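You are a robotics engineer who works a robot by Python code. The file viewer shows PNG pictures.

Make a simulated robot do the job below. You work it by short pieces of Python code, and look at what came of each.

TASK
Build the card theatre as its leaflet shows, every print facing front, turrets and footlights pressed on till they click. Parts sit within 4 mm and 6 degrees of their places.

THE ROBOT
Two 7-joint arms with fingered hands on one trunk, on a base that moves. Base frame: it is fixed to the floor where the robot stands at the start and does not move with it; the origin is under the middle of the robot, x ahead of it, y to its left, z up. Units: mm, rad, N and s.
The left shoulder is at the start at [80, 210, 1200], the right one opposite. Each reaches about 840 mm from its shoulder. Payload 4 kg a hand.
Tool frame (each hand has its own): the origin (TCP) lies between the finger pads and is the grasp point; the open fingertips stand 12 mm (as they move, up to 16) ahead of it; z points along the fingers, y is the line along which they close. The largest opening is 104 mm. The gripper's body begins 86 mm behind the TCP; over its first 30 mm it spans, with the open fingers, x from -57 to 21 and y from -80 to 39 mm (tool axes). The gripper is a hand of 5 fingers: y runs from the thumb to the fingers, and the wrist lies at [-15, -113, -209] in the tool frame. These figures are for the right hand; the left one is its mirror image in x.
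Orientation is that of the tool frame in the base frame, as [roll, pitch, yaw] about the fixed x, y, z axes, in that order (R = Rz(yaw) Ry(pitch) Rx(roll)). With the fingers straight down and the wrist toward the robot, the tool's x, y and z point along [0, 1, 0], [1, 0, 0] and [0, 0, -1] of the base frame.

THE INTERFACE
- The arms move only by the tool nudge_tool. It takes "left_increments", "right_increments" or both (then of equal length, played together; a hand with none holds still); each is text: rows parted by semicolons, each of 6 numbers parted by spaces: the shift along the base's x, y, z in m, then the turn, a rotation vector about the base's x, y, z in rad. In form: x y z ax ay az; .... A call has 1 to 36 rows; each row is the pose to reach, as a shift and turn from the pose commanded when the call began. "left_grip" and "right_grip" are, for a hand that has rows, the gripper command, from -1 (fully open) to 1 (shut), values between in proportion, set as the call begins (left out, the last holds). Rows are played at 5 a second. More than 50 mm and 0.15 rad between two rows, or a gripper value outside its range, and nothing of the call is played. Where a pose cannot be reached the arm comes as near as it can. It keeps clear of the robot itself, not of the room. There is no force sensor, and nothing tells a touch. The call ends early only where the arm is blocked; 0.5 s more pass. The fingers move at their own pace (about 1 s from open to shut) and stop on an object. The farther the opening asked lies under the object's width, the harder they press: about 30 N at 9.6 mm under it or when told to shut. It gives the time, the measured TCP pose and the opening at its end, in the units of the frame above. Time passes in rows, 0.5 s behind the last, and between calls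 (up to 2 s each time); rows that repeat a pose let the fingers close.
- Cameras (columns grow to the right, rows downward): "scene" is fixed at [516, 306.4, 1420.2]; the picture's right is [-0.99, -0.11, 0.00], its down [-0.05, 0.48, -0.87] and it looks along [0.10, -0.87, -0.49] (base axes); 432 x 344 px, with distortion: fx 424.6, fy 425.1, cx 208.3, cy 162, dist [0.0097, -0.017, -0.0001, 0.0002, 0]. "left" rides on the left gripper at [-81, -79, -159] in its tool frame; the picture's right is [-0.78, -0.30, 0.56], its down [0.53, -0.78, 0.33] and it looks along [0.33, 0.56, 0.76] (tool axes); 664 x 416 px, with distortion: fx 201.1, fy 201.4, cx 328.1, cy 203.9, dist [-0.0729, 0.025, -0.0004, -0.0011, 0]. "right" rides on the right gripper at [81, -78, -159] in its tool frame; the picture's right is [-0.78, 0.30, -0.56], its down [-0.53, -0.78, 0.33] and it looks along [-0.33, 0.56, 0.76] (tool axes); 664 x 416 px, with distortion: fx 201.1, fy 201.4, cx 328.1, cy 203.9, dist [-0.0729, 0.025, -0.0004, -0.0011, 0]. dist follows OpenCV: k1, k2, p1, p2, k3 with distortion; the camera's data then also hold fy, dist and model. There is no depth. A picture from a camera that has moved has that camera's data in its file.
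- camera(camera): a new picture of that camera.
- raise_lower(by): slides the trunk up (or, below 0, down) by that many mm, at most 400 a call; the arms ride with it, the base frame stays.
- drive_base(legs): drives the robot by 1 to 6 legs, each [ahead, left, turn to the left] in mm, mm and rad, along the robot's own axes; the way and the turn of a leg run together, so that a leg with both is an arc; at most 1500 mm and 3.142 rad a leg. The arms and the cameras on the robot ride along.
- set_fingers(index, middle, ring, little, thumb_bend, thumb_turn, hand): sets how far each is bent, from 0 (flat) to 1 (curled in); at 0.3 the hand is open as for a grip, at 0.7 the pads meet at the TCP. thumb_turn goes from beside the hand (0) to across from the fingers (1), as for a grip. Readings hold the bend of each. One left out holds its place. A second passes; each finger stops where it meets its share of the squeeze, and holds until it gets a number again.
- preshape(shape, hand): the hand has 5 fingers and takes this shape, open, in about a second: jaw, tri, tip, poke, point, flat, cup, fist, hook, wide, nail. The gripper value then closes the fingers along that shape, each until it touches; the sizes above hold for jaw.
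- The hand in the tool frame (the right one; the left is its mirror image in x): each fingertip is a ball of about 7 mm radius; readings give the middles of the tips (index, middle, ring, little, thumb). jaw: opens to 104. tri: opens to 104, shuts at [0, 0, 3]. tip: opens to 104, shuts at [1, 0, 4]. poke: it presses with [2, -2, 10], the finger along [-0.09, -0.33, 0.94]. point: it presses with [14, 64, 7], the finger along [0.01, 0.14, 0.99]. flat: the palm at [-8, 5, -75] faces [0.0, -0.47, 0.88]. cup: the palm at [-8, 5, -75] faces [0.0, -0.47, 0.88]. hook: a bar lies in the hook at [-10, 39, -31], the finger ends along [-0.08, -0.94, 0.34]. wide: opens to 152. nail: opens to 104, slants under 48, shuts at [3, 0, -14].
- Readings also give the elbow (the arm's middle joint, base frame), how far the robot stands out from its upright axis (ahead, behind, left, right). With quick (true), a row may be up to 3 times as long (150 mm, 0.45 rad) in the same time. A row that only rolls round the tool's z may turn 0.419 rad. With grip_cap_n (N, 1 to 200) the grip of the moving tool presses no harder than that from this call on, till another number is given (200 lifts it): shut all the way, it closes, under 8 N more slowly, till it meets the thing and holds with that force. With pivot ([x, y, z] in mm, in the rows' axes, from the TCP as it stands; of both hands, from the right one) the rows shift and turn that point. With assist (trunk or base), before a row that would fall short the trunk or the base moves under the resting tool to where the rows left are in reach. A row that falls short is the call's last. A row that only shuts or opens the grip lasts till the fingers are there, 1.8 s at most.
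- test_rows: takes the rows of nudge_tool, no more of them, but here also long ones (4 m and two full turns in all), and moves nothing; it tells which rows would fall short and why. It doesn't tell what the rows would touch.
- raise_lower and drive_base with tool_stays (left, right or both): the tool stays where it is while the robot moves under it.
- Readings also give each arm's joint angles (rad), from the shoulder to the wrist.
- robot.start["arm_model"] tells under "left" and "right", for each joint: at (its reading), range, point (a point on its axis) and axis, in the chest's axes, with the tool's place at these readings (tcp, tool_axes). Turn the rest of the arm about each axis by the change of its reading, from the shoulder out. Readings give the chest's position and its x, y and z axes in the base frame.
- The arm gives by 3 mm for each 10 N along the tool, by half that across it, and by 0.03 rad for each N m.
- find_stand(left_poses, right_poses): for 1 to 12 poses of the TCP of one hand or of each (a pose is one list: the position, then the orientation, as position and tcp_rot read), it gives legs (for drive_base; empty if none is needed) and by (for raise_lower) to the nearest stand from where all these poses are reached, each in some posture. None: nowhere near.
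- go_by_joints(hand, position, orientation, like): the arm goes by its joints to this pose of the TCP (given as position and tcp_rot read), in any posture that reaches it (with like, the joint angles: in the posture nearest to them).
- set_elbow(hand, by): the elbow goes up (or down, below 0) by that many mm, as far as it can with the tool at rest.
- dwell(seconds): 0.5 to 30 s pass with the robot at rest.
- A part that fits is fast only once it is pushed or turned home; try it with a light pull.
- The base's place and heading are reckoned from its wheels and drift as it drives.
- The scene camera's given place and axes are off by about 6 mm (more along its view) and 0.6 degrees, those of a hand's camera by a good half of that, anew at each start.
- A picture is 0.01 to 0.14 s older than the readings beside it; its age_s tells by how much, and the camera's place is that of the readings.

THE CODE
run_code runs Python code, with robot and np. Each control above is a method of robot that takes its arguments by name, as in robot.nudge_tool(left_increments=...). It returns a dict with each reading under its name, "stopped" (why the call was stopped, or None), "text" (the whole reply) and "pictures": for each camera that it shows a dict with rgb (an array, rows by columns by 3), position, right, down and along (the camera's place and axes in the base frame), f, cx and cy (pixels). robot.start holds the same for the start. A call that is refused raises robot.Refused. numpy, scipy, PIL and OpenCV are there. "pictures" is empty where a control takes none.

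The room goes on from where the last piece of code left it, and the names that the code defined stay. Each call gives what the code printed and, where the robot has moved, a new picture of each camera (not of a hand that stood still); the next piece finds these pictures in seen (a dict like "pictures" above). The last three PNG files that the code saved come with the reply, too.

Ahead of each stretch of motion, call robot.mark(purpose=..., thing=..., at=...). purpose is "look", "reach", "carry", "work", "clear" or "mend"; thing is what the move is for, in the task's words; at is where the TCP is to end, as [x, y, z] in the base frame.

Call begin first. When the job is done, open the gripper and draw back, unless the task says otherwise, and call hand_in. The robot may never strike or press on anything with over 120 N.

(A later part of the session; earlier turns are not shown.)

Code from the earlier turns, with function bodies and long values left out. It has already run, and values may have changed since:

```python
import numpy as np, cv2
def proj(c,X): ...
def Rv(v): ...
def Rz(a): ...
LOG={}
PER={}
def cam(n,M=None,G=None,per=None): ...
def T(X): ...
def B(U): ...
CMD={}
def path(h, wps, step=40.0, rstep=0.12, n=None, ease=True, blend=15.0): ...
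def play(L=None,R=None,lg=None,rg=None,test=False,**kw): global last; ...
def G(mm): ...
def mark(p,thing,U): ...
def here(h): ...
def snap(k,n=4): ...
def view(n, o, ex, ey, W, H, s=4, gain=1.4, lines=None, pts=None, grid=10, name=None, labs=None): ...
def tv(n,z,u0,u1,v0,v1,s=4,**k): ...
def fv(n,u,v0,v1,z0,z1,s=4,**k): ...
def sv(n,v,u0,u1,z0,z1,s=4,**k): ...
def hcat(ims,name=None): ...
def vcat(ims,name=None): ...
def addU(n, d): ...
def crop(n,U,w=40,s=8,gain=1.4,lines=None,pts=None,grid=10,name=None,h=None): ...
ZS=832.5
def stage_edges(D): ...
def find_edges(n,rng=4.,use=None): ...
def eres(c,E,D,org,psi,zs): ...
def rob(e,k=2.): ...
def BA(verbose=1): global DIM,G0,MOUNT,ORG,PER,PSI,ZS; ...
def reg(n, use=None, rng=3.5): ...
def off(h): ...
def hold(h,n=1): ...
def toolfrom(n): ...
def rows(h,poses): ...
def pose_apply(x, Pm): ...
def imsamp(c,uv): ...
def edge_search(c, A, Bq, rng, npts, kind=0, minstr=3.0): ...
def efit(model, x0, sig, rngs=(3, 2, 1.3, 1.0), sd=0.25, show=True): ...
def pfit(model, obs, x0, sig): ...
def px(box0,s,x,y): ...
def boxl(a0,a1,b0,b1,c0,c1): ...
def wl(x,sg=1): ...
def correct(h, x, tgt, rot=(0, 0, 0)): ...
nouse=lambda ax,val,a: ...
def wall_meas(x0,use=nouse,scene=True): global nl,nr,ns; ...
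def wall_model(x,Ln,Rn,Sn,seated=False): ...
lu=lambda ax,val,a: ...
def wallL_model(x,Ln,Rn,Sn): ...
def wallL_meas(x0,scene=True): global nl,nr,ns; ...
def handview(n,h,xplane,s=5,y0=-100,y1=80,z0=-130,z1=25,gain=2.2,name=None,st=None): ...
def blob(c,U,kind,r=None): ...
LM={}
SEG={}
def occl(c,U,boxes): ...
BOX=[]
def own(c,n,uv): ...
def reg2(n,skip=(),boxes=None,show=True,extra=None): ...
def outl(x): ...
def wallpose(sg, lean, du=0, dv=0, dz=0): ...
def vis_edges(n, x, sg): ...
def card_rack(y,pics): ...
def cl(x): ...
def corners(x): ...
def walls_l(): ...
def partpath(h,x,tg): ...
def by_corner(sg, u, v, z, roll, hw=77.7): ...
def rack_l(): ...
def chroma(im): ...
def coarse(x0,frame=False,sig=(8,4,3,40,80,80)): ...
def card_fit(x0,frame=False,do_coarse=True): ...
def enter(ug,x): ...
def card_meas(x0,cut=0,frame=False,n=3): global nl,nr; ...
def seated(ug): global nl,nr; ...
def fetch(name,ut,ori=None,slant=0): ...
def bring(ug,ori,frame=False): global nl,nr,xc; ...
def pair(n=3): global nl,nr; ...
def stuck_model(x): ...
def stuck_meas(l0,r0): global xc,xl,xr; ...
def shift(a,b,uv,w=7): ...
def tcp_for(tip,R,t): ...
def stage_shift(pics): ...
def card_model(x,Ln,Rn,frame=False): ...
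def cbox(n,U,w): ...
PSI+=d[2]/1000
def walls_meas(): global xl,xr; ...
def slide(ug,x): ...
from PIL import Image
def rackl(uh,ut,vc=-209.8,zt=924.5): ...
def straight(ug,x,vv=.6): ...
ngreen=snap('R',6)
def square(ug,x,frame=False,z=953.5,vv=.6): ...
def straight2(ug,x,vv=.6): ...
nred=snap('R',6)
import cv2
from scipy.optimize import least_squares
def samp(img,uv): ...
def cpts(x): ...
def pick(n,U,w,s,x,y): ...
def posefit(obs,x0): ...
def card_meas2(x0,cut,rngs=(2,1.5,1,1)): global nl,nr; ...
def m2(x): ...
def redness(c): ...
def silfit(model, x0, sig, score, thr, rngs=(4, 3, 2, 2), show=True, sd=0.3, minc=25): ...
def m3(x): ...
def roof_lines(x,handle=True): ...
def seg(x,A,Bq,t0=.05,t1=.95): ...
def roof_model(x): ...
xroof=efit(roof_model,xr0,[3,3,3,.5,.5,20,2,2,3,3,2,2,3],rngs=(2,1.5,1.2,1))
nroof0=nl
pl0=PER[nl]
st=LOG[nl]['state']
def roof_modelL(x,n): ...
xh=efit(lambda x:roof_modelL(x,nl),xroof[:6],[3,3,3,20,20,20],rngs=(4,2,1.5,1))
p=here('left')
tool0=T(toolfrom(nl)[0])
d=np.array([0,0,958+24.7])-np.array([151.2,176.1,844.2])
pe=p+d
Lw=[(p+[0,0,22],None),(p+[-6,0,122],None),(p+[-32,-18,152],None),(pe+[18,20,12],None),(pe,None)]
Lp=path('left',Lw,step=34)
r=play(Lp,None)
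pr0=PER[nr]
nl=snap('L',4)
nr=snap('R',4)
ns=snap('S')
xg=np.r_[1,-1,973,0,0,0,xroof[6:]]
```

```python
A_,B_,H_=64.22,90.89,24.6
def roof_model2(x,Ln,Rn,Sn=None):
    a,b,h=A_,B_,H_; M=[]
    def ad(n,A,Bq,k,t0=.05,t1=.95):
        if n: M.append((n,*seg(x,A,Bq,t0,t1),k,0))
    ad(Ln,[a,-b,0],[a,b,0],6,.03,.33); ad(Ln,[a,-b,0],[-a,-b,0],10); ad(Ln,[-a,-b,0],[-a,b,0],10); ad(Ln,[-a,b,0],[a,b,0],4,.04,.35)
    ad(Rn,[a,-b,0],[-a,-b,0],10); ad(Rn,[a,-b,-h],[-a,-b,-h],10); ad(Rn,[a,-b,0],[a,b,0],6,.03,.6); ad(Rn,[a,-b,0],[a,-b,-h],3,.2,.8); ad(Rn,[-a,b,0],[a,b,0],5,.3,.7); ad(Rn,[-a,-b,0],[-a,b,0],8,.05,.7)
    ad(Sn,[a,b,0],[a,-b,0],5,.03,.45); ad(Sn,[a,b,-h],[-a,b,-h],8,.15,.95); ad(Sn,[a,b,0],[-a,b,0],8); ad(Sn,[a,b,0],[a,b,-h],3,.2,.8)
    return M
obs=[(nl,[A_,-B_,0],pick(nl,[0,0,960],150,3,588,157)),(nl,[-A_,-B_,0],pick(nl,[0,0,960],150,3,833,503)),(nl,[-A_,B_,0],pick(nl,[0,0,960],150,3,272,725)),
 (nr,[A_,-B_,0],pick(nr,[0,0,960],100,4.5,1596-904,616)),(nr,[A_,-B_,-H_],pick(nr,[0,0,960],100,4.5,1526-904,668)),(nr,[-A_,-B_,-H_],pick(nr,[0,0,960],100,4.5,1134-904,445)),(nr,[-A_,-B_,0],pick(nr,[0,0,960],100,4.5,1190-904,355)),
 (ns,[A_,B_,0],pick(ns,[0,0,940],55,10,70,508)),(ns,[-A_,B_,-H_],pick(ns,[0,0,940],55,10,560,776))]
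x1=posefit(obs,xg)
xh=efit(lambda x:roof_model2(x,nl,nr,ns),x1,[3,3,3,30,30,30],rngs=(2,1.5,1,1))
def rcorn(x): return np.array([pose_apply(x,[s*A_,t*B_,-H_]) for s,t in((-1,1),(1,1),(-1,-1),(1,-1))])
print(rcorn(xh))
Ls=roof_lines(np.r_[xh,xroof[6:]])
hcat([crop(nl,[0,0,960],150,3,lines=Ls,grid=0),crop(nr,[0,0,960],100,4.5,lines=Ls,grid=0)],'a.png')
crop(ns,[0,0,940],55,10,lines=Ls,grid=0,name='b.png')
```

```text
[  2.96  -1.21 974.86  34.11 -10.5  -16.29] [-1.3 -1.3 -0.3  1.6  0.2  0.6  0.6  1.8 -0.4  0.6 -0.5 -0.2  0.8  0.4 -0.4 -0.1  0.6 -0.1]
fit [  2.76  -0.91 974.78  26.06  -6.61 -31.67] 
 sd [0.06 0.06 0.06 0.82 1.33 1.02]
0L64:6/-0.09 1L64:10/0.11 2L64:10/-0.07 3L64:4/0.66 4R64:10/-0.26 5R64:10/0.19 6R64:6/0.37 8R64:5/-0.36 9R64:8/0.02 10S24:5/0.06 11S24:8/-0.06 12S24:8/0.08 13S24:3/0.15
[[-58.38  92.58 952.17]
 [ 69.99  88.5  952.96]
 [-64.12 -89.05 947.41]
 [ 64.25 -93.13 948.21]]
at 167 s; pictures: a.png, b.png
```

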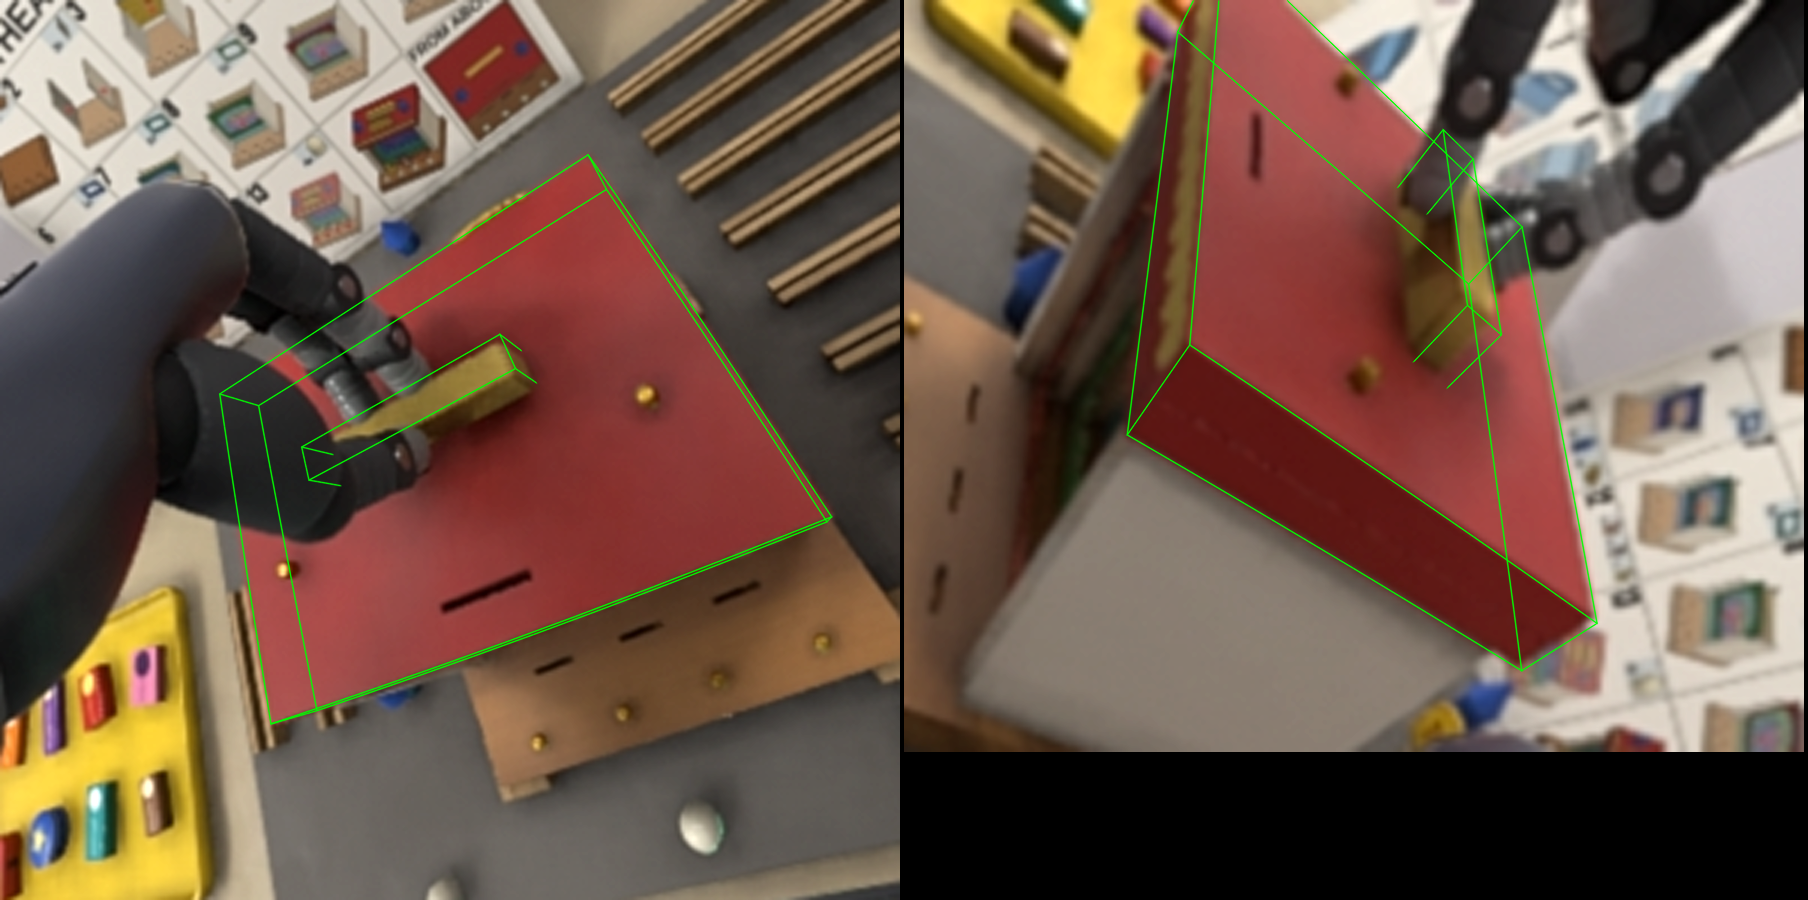

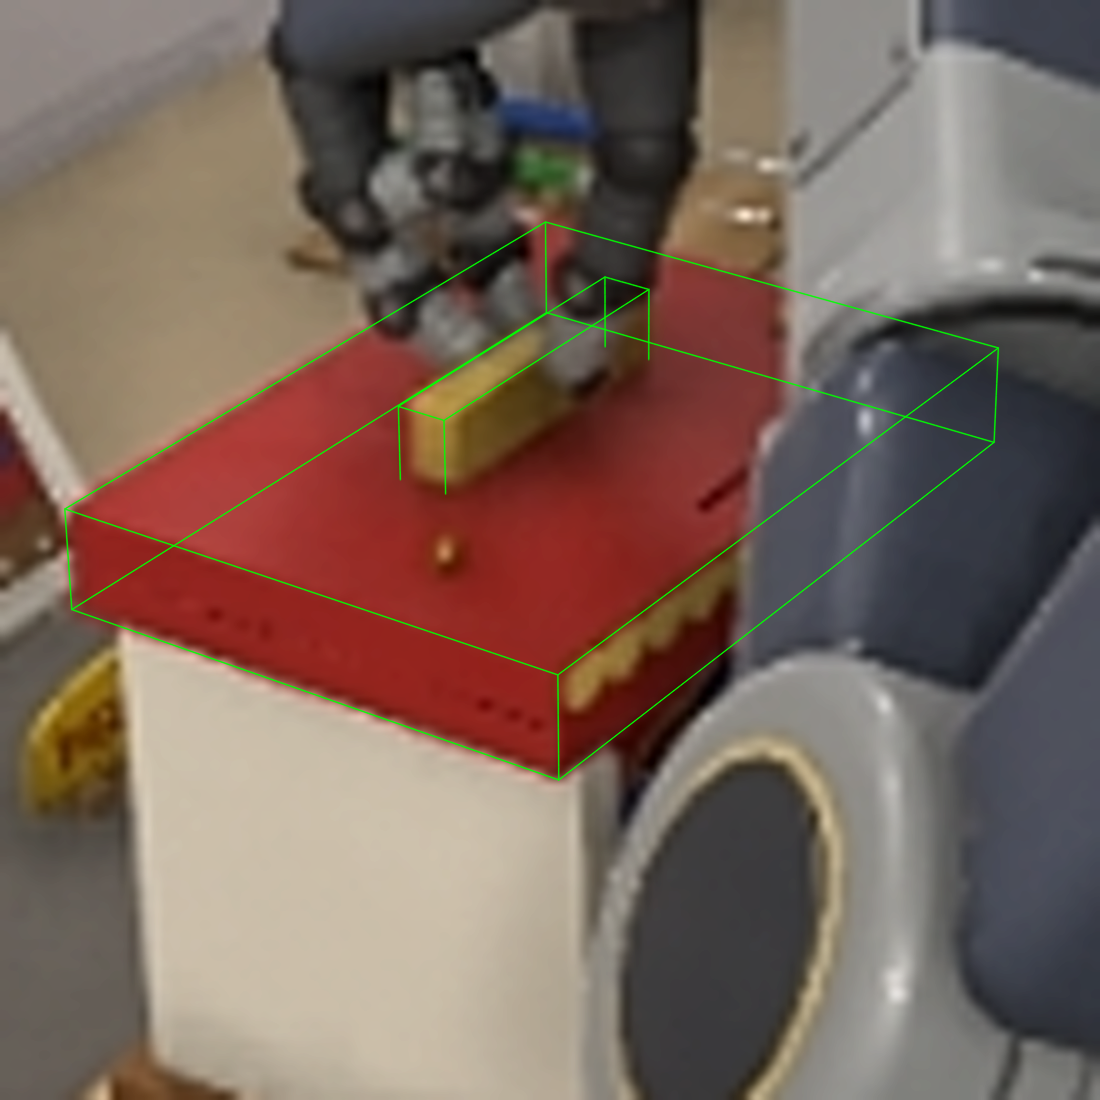

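```python
def wl(sg): 
    v=sg*86.4; return [np.array([[-59.85,v,ZS],[-59.85,v,950],[59.85,v,950],[59.85,v,ZS]]),np.array([[-59.85,sg*72.7,ZS],[-59.85,sg*72.7,950]])]
Ls=wl(1)+wl(-1)
hcat([crop('R63',[-20,-40,900],85,5.5,lines=Ls,grid=0),crop(nr,[-20,-40,900],85,5.5,lines=Ls,grid=0)],'a.png')
crop(ns,[0,86,900],45,10,lines=wl(1),grid=0,name='b.png')
```

```text
at 167 s; pictures: a.png, b.png
```

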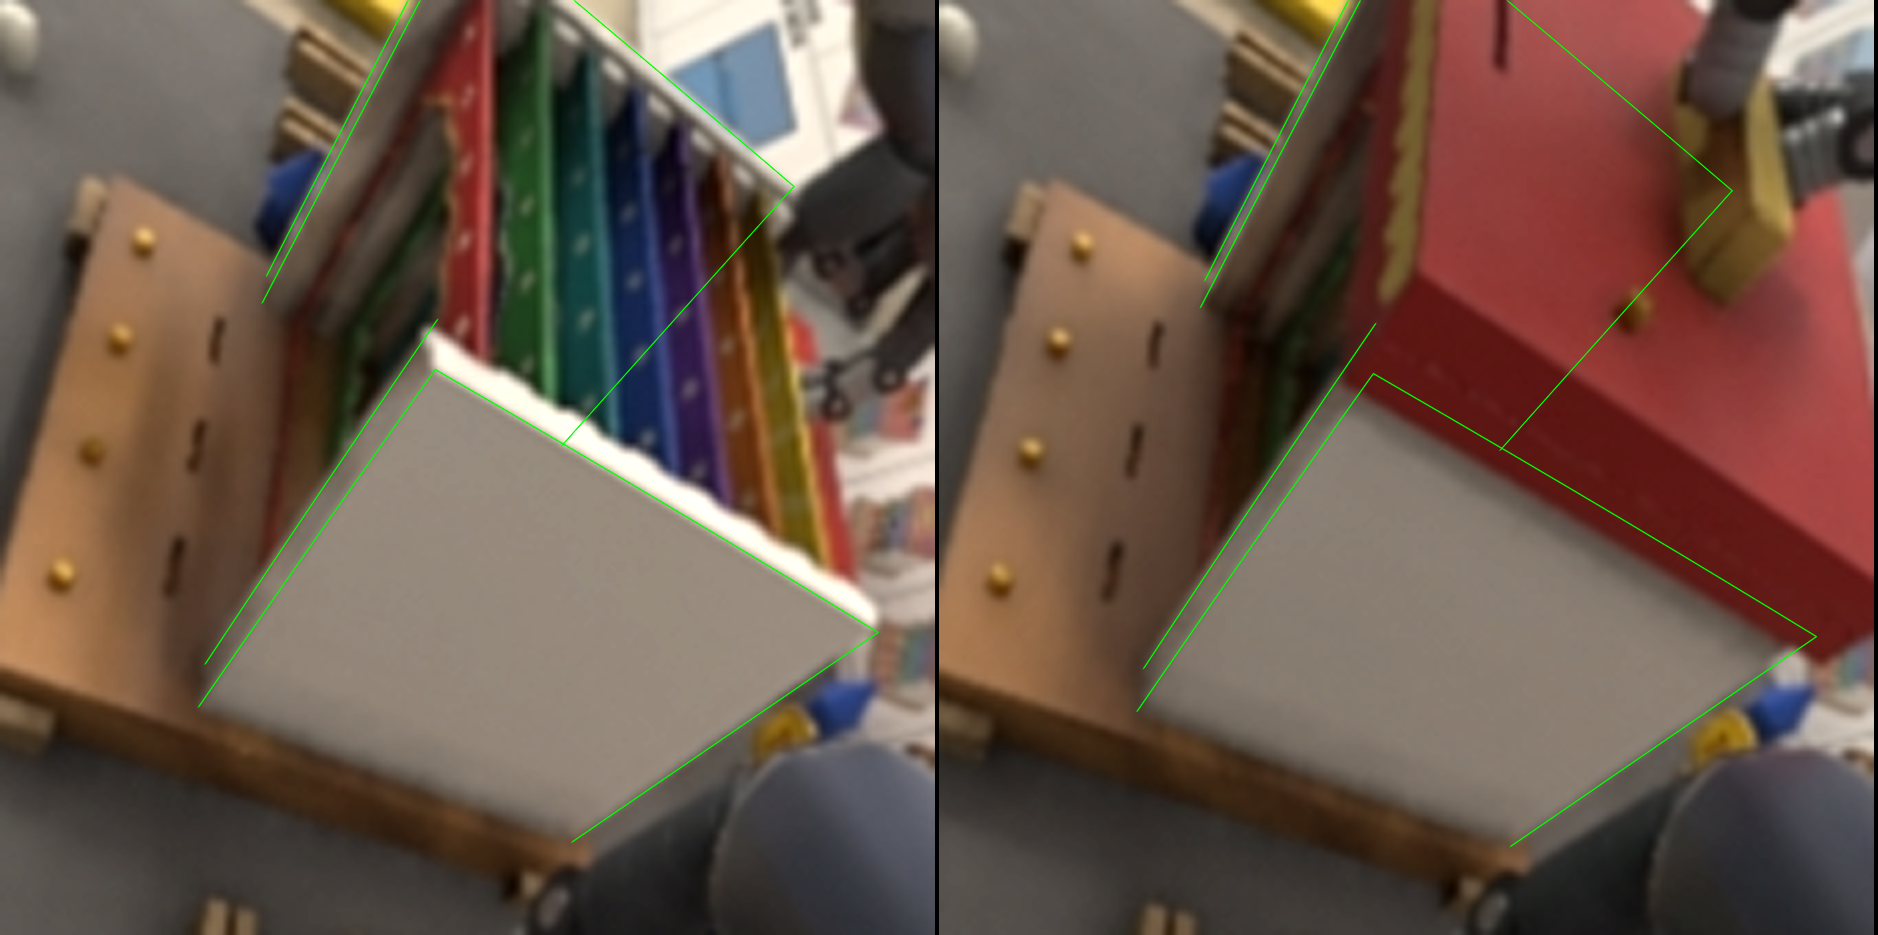

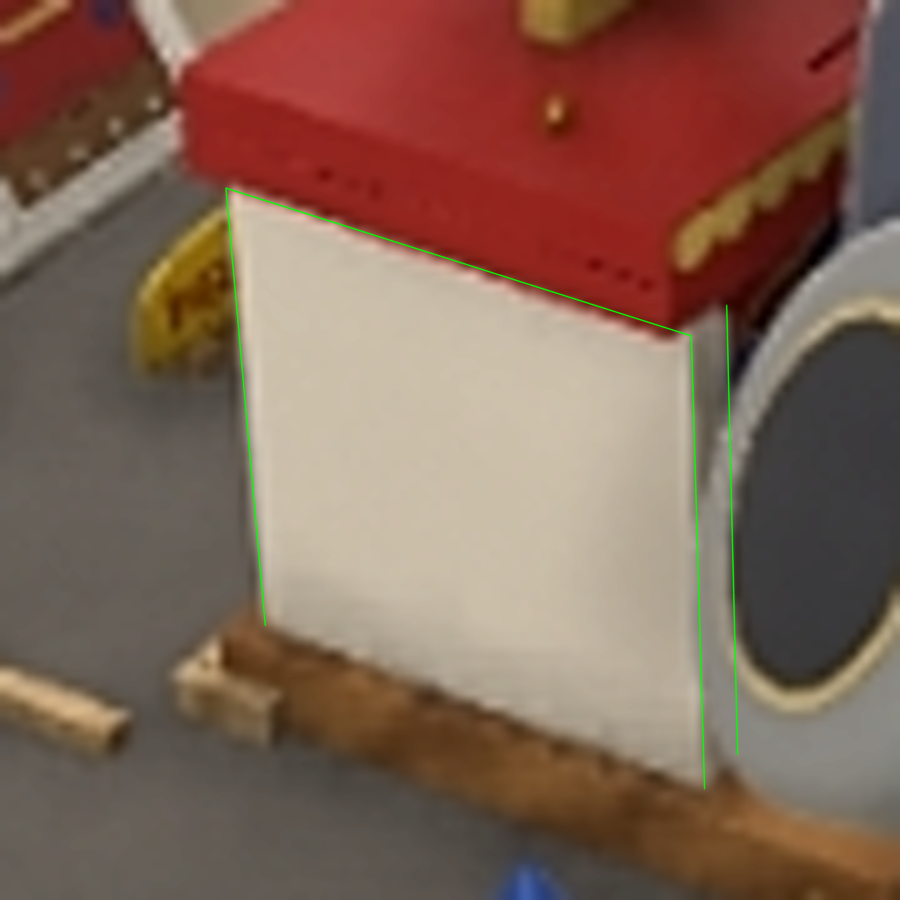

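```python
tg=[((xh[:3]+[-.3,0,974.6])/2,(24,-3,-15)),([-.3,0,974.3],(18,0,3))]
w=partpath('left',xh,tg)
mark('carry','roof',T(w[-1][0]))
r=play(w,None); print(r['left_fingertips'])
def roof_meas(x0,rngs=(4,2.5,1.5,1),useS=True):
    global nl,nr,ns
    pl,pr=PER[nl],PER[nr]
    nl=snap('L',4); nr=snap('R',4); ns=snap('S'); PER[nl]=pl.copy(); PER[nr]=pr.copy()
    reg2(nl,skip=('back','left','right','fl4'),show=False); reg2(nr,skip=('back','left','fl4'),show=False)
    x=efit(lambda x:roof_model2(x,nl,nr,ns if useS else None),np.array(x0,float)[:6],[3,3,3,30,30,30],rngs=rngs); print(rcorn(x))
    Ls=roof_lines(np.r_[x,xroof[6:]])
    hcat([crop(nl,[0,0,960],150,2.2,lines=Ls,grid=0),crop(nr,[0,0,960],100,3.3,lines=Ls,grid=0),crop(ns,[0,20,940],55,6,lines=Ls,grid=0)],'a.png')
    return x
xh=roof_meas([0,0,974,18,0,0])
```

```text
t 167.5 chest z 1291.4
left at [  5.8    2.08 996.4 ] off [-1.56  0.52  1.92] rot off [-1.01 -0.87  3.24] gap 4.0 q [ 0.06  0.64 -0.9   1.74  0.01 -1.72  0.88] elb [-227.  237. 1042.]
[[-9.9, 6.8, 4.1], [10.3, 7.6, 2.6], [25.0, -3.2, -66.1], [37.3, -7.0, -71.0], [0.5, -13.9, 2.8]]
pic L65
pic R65
pic S25
fit [ -1.08   0.77 974.94  17.53  -3.52  -0.01] 
 sd [0.05 0.07 0.07 0.92 1.3  1.  ]
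0L65:6/0.30 1L65:10/0.03 2L65:10/0.02 3L65:4/0.59 4R65:10/-0.26 5R65:10/0.21 6R65:6/0.03 7R65:3/-0.84 8R65:4/-0.63 9R65:8/-0.20 10S25:5/0.20 11S25:8/-0.00 12S25:8/0.10 13S25:3/0.07
[[-65.21  92.08 951.72]
 [ 63.23  92.07 952.17]
 [-65.21 -89.67 948.53]
 [ 63.23 -89.68 948.98]]
at 167 s; pictures: scene, left, a.png
```

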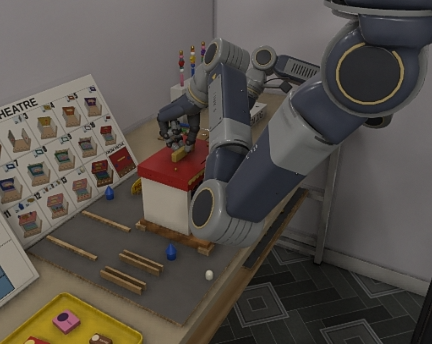

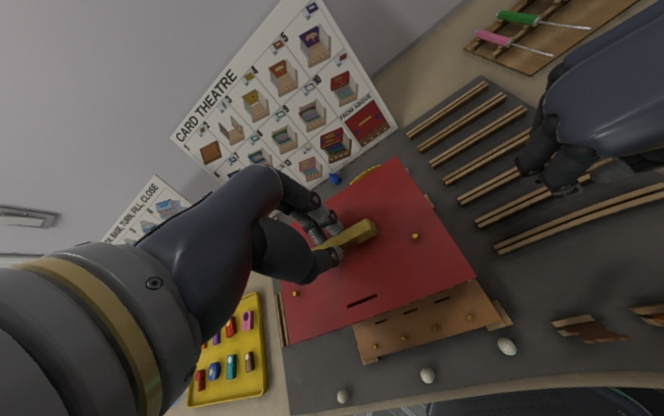

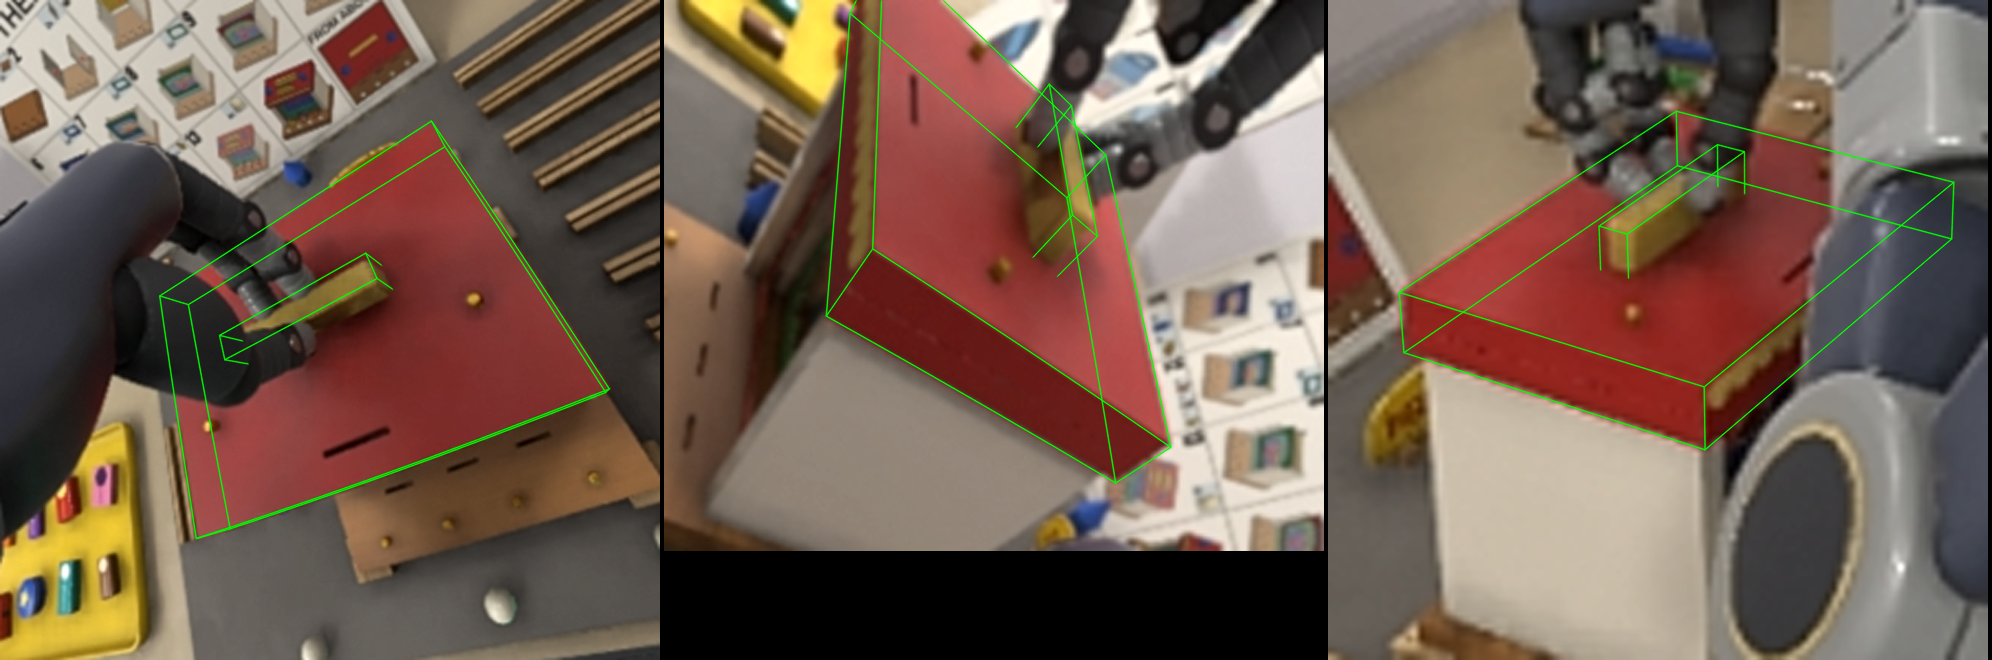

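```python
tg=[([-.3,.2,973.5],(12,0,0)),([-.2,.1,971],(4,0,0)),([-.2,.1,967.5],(0,0,0)),([-.2,.1,963.5],(0,0,0))]
w=partpath('left',xh,tg)
mark('carry','roof',T(w[-1][0]))
r=play(w,None); print(r['left_fingertips'])
xh=roof_meas([0,0,964,0,0,0])
```

```text
t 168.5 chest z 1291.4
left at [  7.52   1.42 984.5 ] off [-0.79  0.16  1.51] rot off [-0.57 -1.98  3.2 ] gap 3.1 q [ 0.08  0.6  -0.9   1.73  0.   -1.68  0.88] elb [-236.  241. 1037.]
[[-10.4, 6.8, 4.7], [9.7, 8.0, 3.6], [25.0, -3.2, -66.1], [37.3, -7.0, -71.0], [0.5, -13.9, 2.8]]
pic L66
pic R66
pic S26
fit [  0.17   0.84 964.09   1.39   2.46 -12.55] 
 sd [0.06 0.06 0.06 0.77 1.31 1.05]
0L66:6/-0.02 1L66:10/0.02 2L66:10/0.04 3L66:4/0.20 4R66:10/-0.09 5R66:10/0.14 6R66:5/0.08 7R66:3/-0.71 8R66:5/-0.35 9R66:8/-0.20 10S26:5/0.13 11S26:8/-0.05 12S26:8/0.23 13S26:3/0.19
[[-62.96  92.56 939.78]
 [ 65.46  90.95 939.46]
 [-65.25 -89.2  939.53]
 [ 63.18 -90.81 939.21]]
at 169 s; pictures: scene, left, a.png
```

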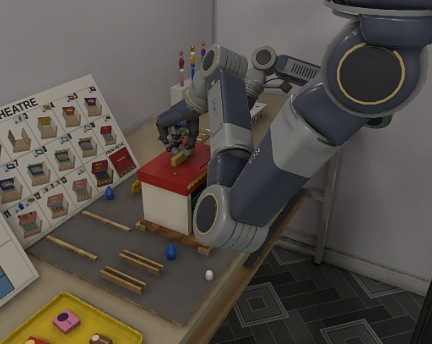

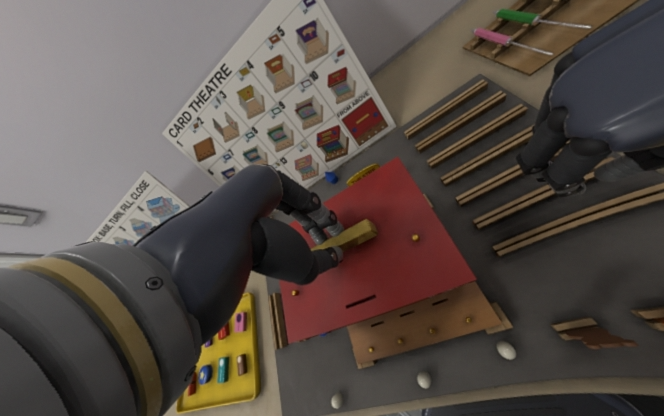

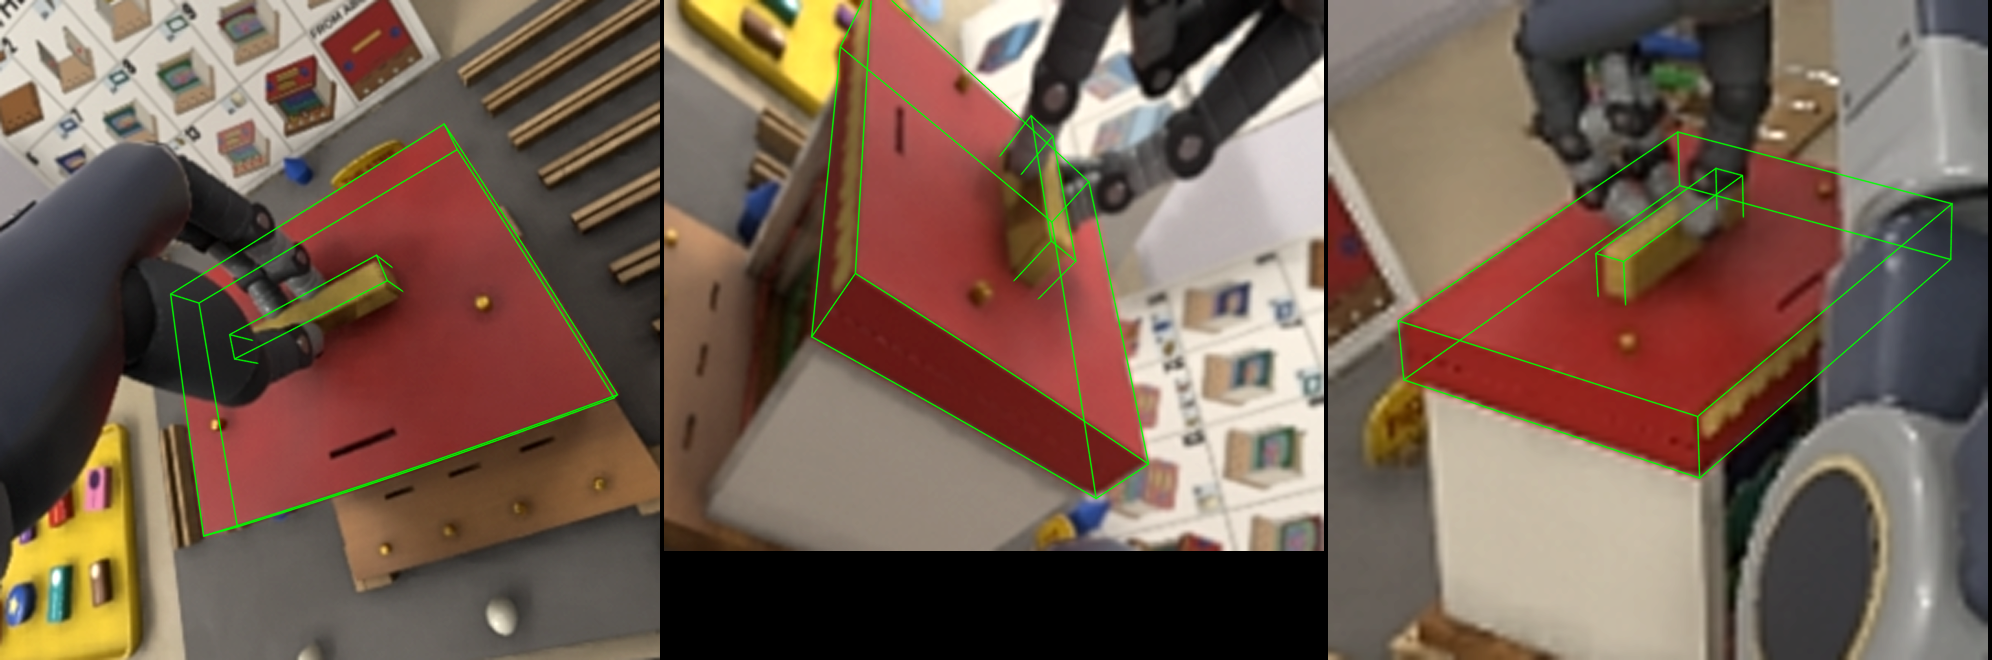

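```python
p=here('left')
mark('clear','roof',p+[0,0,-1])
r=play([(B(p+[0,0,-1.2]),CMD['left'][1])],None,lg=G(30)); print(r['left_fingertips'])
xh=roof_meas([0,0.5,963,0,0,-8])
```

```text
t 169.2 chest z 1291.3
left at [  7.32  -0.09 984.1 ] off [-0.99 -1.35  2.31] rot off [-0.57 -1.98  3.2 ] gap 6.4 q [ 0.08  0.6  -0.9   1.73  0.   -1.67  0.88] elb [-239.  238. 1037.]
[[-10.4, 8.7, 5.0], [8.7, 10.5, 3.8], [25.0, -3.2, -66.1], [37.3, -7.0, -71.0], [1.3, -16.4, 4.7]]
pic L67
pic R67
pic S27
fit [ -0.05   0.52 964.01   0.82   1.68 -12.22] 
 sd [0.06 0.06 0.07 0.86 1.42 1.02]
0L67:6/0.43 1L67:10/-0.12 2L67:10/0.07 3L67:4/-0.53 4R67:10/-0.14 5R67:10/0.12 6R67:6/0.05 7R67:3/-0.70 8R67:4/-0.28 9R67:8/-0.45 10S27:5/0.20 11S27:8/0.17 12S27:8/0.19 13S27:3/0.10
[[-63.19  92.21 939.59]
 [ 65.24  90.64 939.38]
 [-65.42 -89.56 939.44]
 [ 63.01 -91.13 939.23]]
at 169 s; pictures: scene, left, a.png
```

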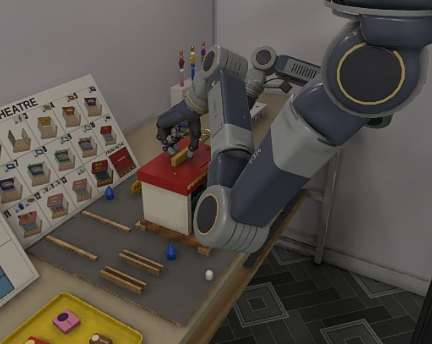

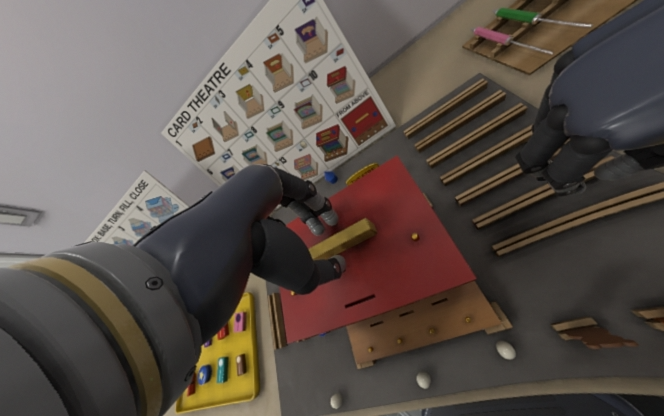

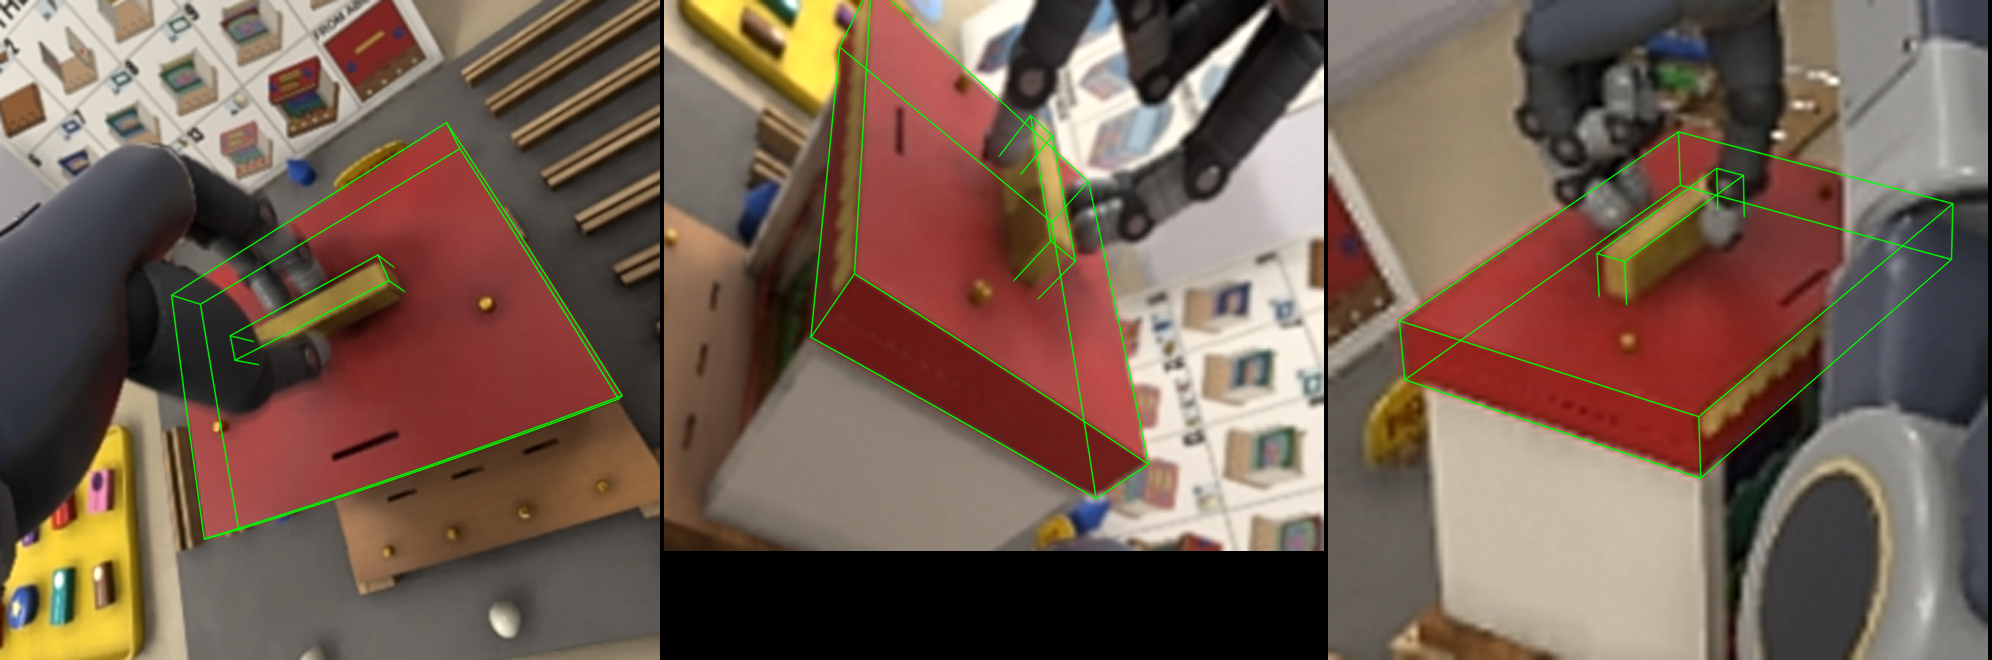

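```python
xR=xh.copy()
T1=np.array([-53.6,143.1,830]); T2=np.array([211.1,33.6,830])
ims=[crop('S23',T1,14,16,grid=0),crop('S27',T1,14,16,grid=0),crop('R62',T1,14,16,grid=0),crop('L61',T1,14,16,grid=0)]
ims2=[crop('S23',T2,14,16,grid=0),crop('L62',T2,22,10,grid=0),crop(ngreen,T2,28,8,grid=0),crop(nred,T2,18,12,grid=0)]
vcat([hcat(ims),hcat(ims2)],'a.png')
sv_=sv('R67',-90.5,-70,70,925,975,8) if False else None
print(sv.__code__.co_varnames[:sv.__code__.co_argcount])
```

```text
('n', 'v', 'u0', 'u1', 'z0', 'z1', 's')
at 169 s; pictures: a.png
```

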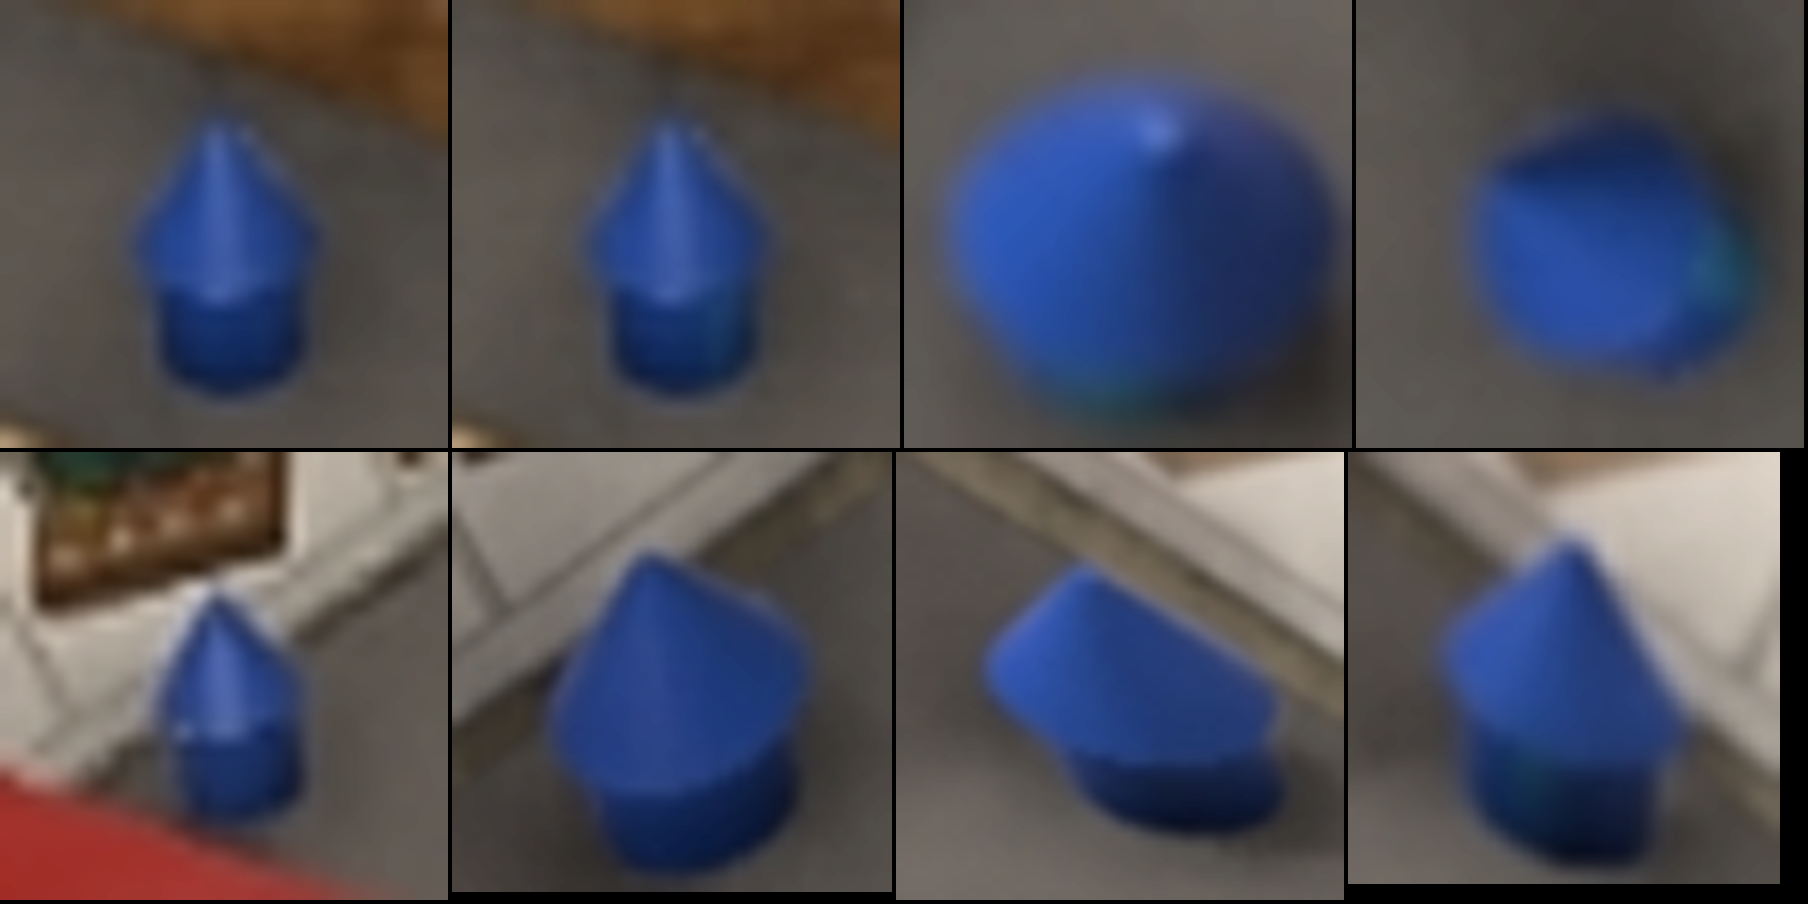

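```python
from scipy.spatial import ConvexHull
_th=np.linspace(0,2*np.pi,40,endpoint=False)
def ring(r,z): return np.c_[r*np.cos(_th),r*np.sin(_th),np.full(len(_th),z)]
def papply(x,P): return np.asarray(x[:3])+np.asarray(P,float)@Rv(np.array(x[3:6])/1000).T
def Bm(P):
    P=np.atleast_2d(P); o=B([0,0,0]); return o+P@Rz(PSI).T
def hull2(c,P):
    uv=proj(c,Bm(P)); return uv[ConvexHull(uv).vertices]
def sdist(poly,Q):
    a=poly; b=np.roll(poly,-1,0); e=b-a; L=np.linalg.norm(e,axis=1); nrm=np.c_[e[:,1],-e[:,0]]/L[:,None]
    d=Q[:,None,:]-a[None]; t=np.clip((d*e).sum(2)/L**2,0,1); dist=np.linalg.norm(d-t[...,None]*e,axis=2).min(1)
    ins=((d*nrm).sum(2)<0).all(1); return np.where(ins,-dist,dist)
def usd(polys,Q): return np.min([sdist(p,Q) for p in polys],0)
def hullfit(model,pics,x0,sig,score,thr,rngs=(3,2,1.5,1.5),sd=.3,occ=None,show=True,minc=18,bgok=None,name='a.png',w=None):
    x0=np.array(x0,float); x=x0.copy(); sig=np.array(sig,float); cs={n:cam(n) for n in pics}
    for rng in rngs:
        ob={}
        for n in pics:
            img=LOG[n]['rgb']; polys=[hull2(cs[n],P) for P in model(x,n)]; pts=[]
            oc=[hull2(cs[n],P) for P in occ(n)] if occ else []
            for ip,p in enumerate(polys):
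                q=np.r_[p,p[:1]]; L=np.r_[0,np.cumsum(np.linalg.norm(np.diff(q,axis=0),axis=1))]
                f=lambda s:np.array([np.interp(s%L[-1],L,q[:,0]),np.interp(s%L[-1],L,q[:,1])])
                for s0 in np.arange(0,L[-1],max(1.2,L[-1]/60)):
                    uv=f(s0); d=f(s0+.7)-f(s0-.7); d/=np.linalg.norm(d); nn=np.array([d[1],-d[0]])
                    if not(5<uv[0]<img.shape[1]-6 and 5<uv[1]<img.shape[0]-6): continue
                    oth=polys[:ip]+polys[ip+1:]
                    if oth and usd(oth,(uv+nn*.6)[None])[0]<.5: continue
                    if oc and usd(oc,uv[None])[0]<1.5: continue
                    s=np.arange(-rng-1.5,rng+2.01,.25); pr=samp(img,uv+s[:,None]*nn); sc=score(pr)>thr
                    idx=[j for j in range(4,len(s)-7) if sc[j] and not sc[j+1:j+7].any()]
                    if not idx: continue
                    j=min(idx,key=lambda j:abs(s[j])); j0=max(j-6,0); j1=min(j+6,len(s)-1)
                    ci=pr[j0]; co=pr[j1]; ax=ci-co
                    if np.linalg.norm(ax)<minc or (bgok and not bgok(co)): continue
                    g=(pr-co)@ax/(ax@ax); sg=[m for m in range(j0,j1) if g[m]>=.5>g[m+1]]
                    if not sg: continue
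                    m=sg[-1]; pts.append(uv+nn*(s[m]+.25*(g[m]-.5)/(g[m]-g[m+1])))
            if pts: ob[n]=np.array(pts)
        def res(y): return np.concatenate([usd([hull2(cs[n],P) for P in model(y,n)],ob[n])/sd for n in ob]+[(y-x0)/sig])
        s_=least_squares(res,x,loss='soft_l1',diff_step=None,x_scale=np.maximum(sig,1e-3)); x=s_.x
    if show:
        print('fit',x,'\n sd',np.sqrt(np.diag(np.linalg.inv(s_.jac.T@s_.jac))))
        print(' '.join('%s:%d/%.2f/%.2f'%(n,len(ob[n]),np.median(r_),np.std(r_)) for n in ob for r_ in [usd([hull2(cs[n],P) for P in model(x,n)],ob[n])]))
    if name:
        from PIL import ImageDraw
        ims=[]
        for n in pics:
            polys=[hull2(cs[n],P) for P in model(x,n)]; al=np.concatenate(polys); c0=(al.min(0)+al.max(0))/2; hw_=int(np.ptp(al,axis=0).max()*.75+4) if w is None else w; S=440/(2*hw_)
            o=np.round(c0-hw_).astype(int); gx,gy=np.meshgrid((np.arange(440)+.5)/S-.5+o[0],(np.arange(440)+.5)/S-.5+o[1])
            im=Image.fromarray(np.clip(cv2.remap(LOG[n]['rgb'],gx.astype(np.float32),gy.astype(np.float32),cv2.INTER_CUBIC)*1.4,0,255).astype(np.uint8)); dr=ImageDraw.Draw(im)
            for p in polys: dr.line([tuple((q-o+.5)*S) for q in np.r_[p,p[:1]]],fill=(0,255,0))
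            if occ:
                for p in [hull2(cs[n],P) for P in occ(n)]: dr.line([tuple((q-o+.5)*S) for q in np.r_[p,p[:1]]],fill=(255,0,255))
            for q in ob.get(n,[]): c_=(q-o+.5)*S; dr.ellipse([c_[0]-1.5,c_[1]-1.5,c_[0]+1.5,c_[1]+1.5],fill=(255,255,0))
            dr.text((3,3),n,fill=(255,255,0)); ims.append(im)
        rows=[hcat(ims[i:i+4]) for i in range(0,len(ims),4)]; vcat(rows,name)
    return x
def blueness(c): return (c[...,2]-c[...,0])/(c[...,2]+15.)
def turret_parts(pose,d):
    rc,hc,rk,hk=d; return [papply(pose,np.r_[ring(rc,0),ring(rc,hc)]),papply(pose,np.r_[ring(rk,hc),ring(.8,hc+hk)])]
p1=['S23','R62','L61','R58','R53','L53','R46','R50']; p2=['S23x','L62','L63',nred,'R62x','R58x','L66']
for n in ('S23','R62','R58'): LOG[n+'x']=LOG[n]; PER[n+'x']=PER.get(n,np.zeros(6))
def tm(x,n): return turret_parts(np.r_[x[0:2],x[4],0,0,0] if n in p1 else np.r_[x[2:4],x[4],0,0,0],x[5:9])
xt=hullfit(tm,p1+p2,[-53.6,142.6,211.1,33.1,811,9,19,11,19],[2,2,2,2,.7,2,3,2,3],blueness,.3)
```

```text
fit [-52.3  143.35 211.03  34.22 811.45   9.36  16.83  11.83  20.3 ] 
 sd [0.04 0.04 0.07 0.04 0.15 0.05 0.18 0.03 0.24]
S23:38/0.11/0.24 R62:60/-0.03/0.29 L61:45/-0.06/0.32 R58:43/-0.09/0.18 R53:47/0.09/0.17 L53:45/-0.06/0.32 R46:35/0.11/0.20 R50:62/0.12/0.34 S23x:32/-0.03/0.35 L62:71/0.12/0.23 L63:70/-0.03/0.59 R57:62/-0.02/0.24 R62x:37/-0.21/0.44 R58x:30/-0.25/0.26 L66:34/-0.11/0.50
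Traceback (most recent call last):
  File "code129", line 65, in <module>
    xt=hullfit(tm,p1+p2,[-53.6,142.6,211.1,33.1,811,9,19,11,19],[2,2,2,2,.7,2,3,2,3],blueness,.3)
  File "code129", line 57, in hullfit
    rows=[hcat(ims[i:i+4]) for i in range(0,len(ims),4)]; vcat(rows,name)
          ~~~~^^^^^^^^^^^^
AttributeError: 'Image' object has no attribute 'shape'. Did you mean: 'save'?
at 169 s; pictures: none, as the robot has not moved
```

```python
_hc,_vc=hcat,vcat
def hcat(ims,name=None): return _hc([np.asarray(i) for i in ims],name)
def vcat(ims,name=None): return _vc([np.asarray(i) for i in ims],name)
xt=hullfit(tm,p1+p2,[-52.3,143.3,211,34.2,811.4,9.4,17,11.8,20.3],[2,2,2,2,.7,2,3,2,3],blueness,.3,rngs=(2,1.5))
```

```text
fit [-52.3  143.35 211.03  34.22 811.45   9.36  16.83  11.84  20.31] 
 sd [0.04 0.04 0.07 0.04 0.15 0.05 0.18 0.03 0.24]
S23:38/0.11/0.23 R62:60/-0.03/0.29 L61:45/-0.10/0.32 R58:44/-0.09/0.19 R53:47/0.07/0.17 L53:45/-0.07/0.32 R46:35/0.10/0.20 R50:62/0.12/0.35 S23x:32/-0.03/0.35 L62:71/0.14/0.23 L63:70/-0.02/0.59 R57:62/-0.00/0.24 R62x:37/-0.21/0.44 R58x:30/-0.25/0.25 L66:34/-0.11/0.50
at 169 s; pictures: a.png
```

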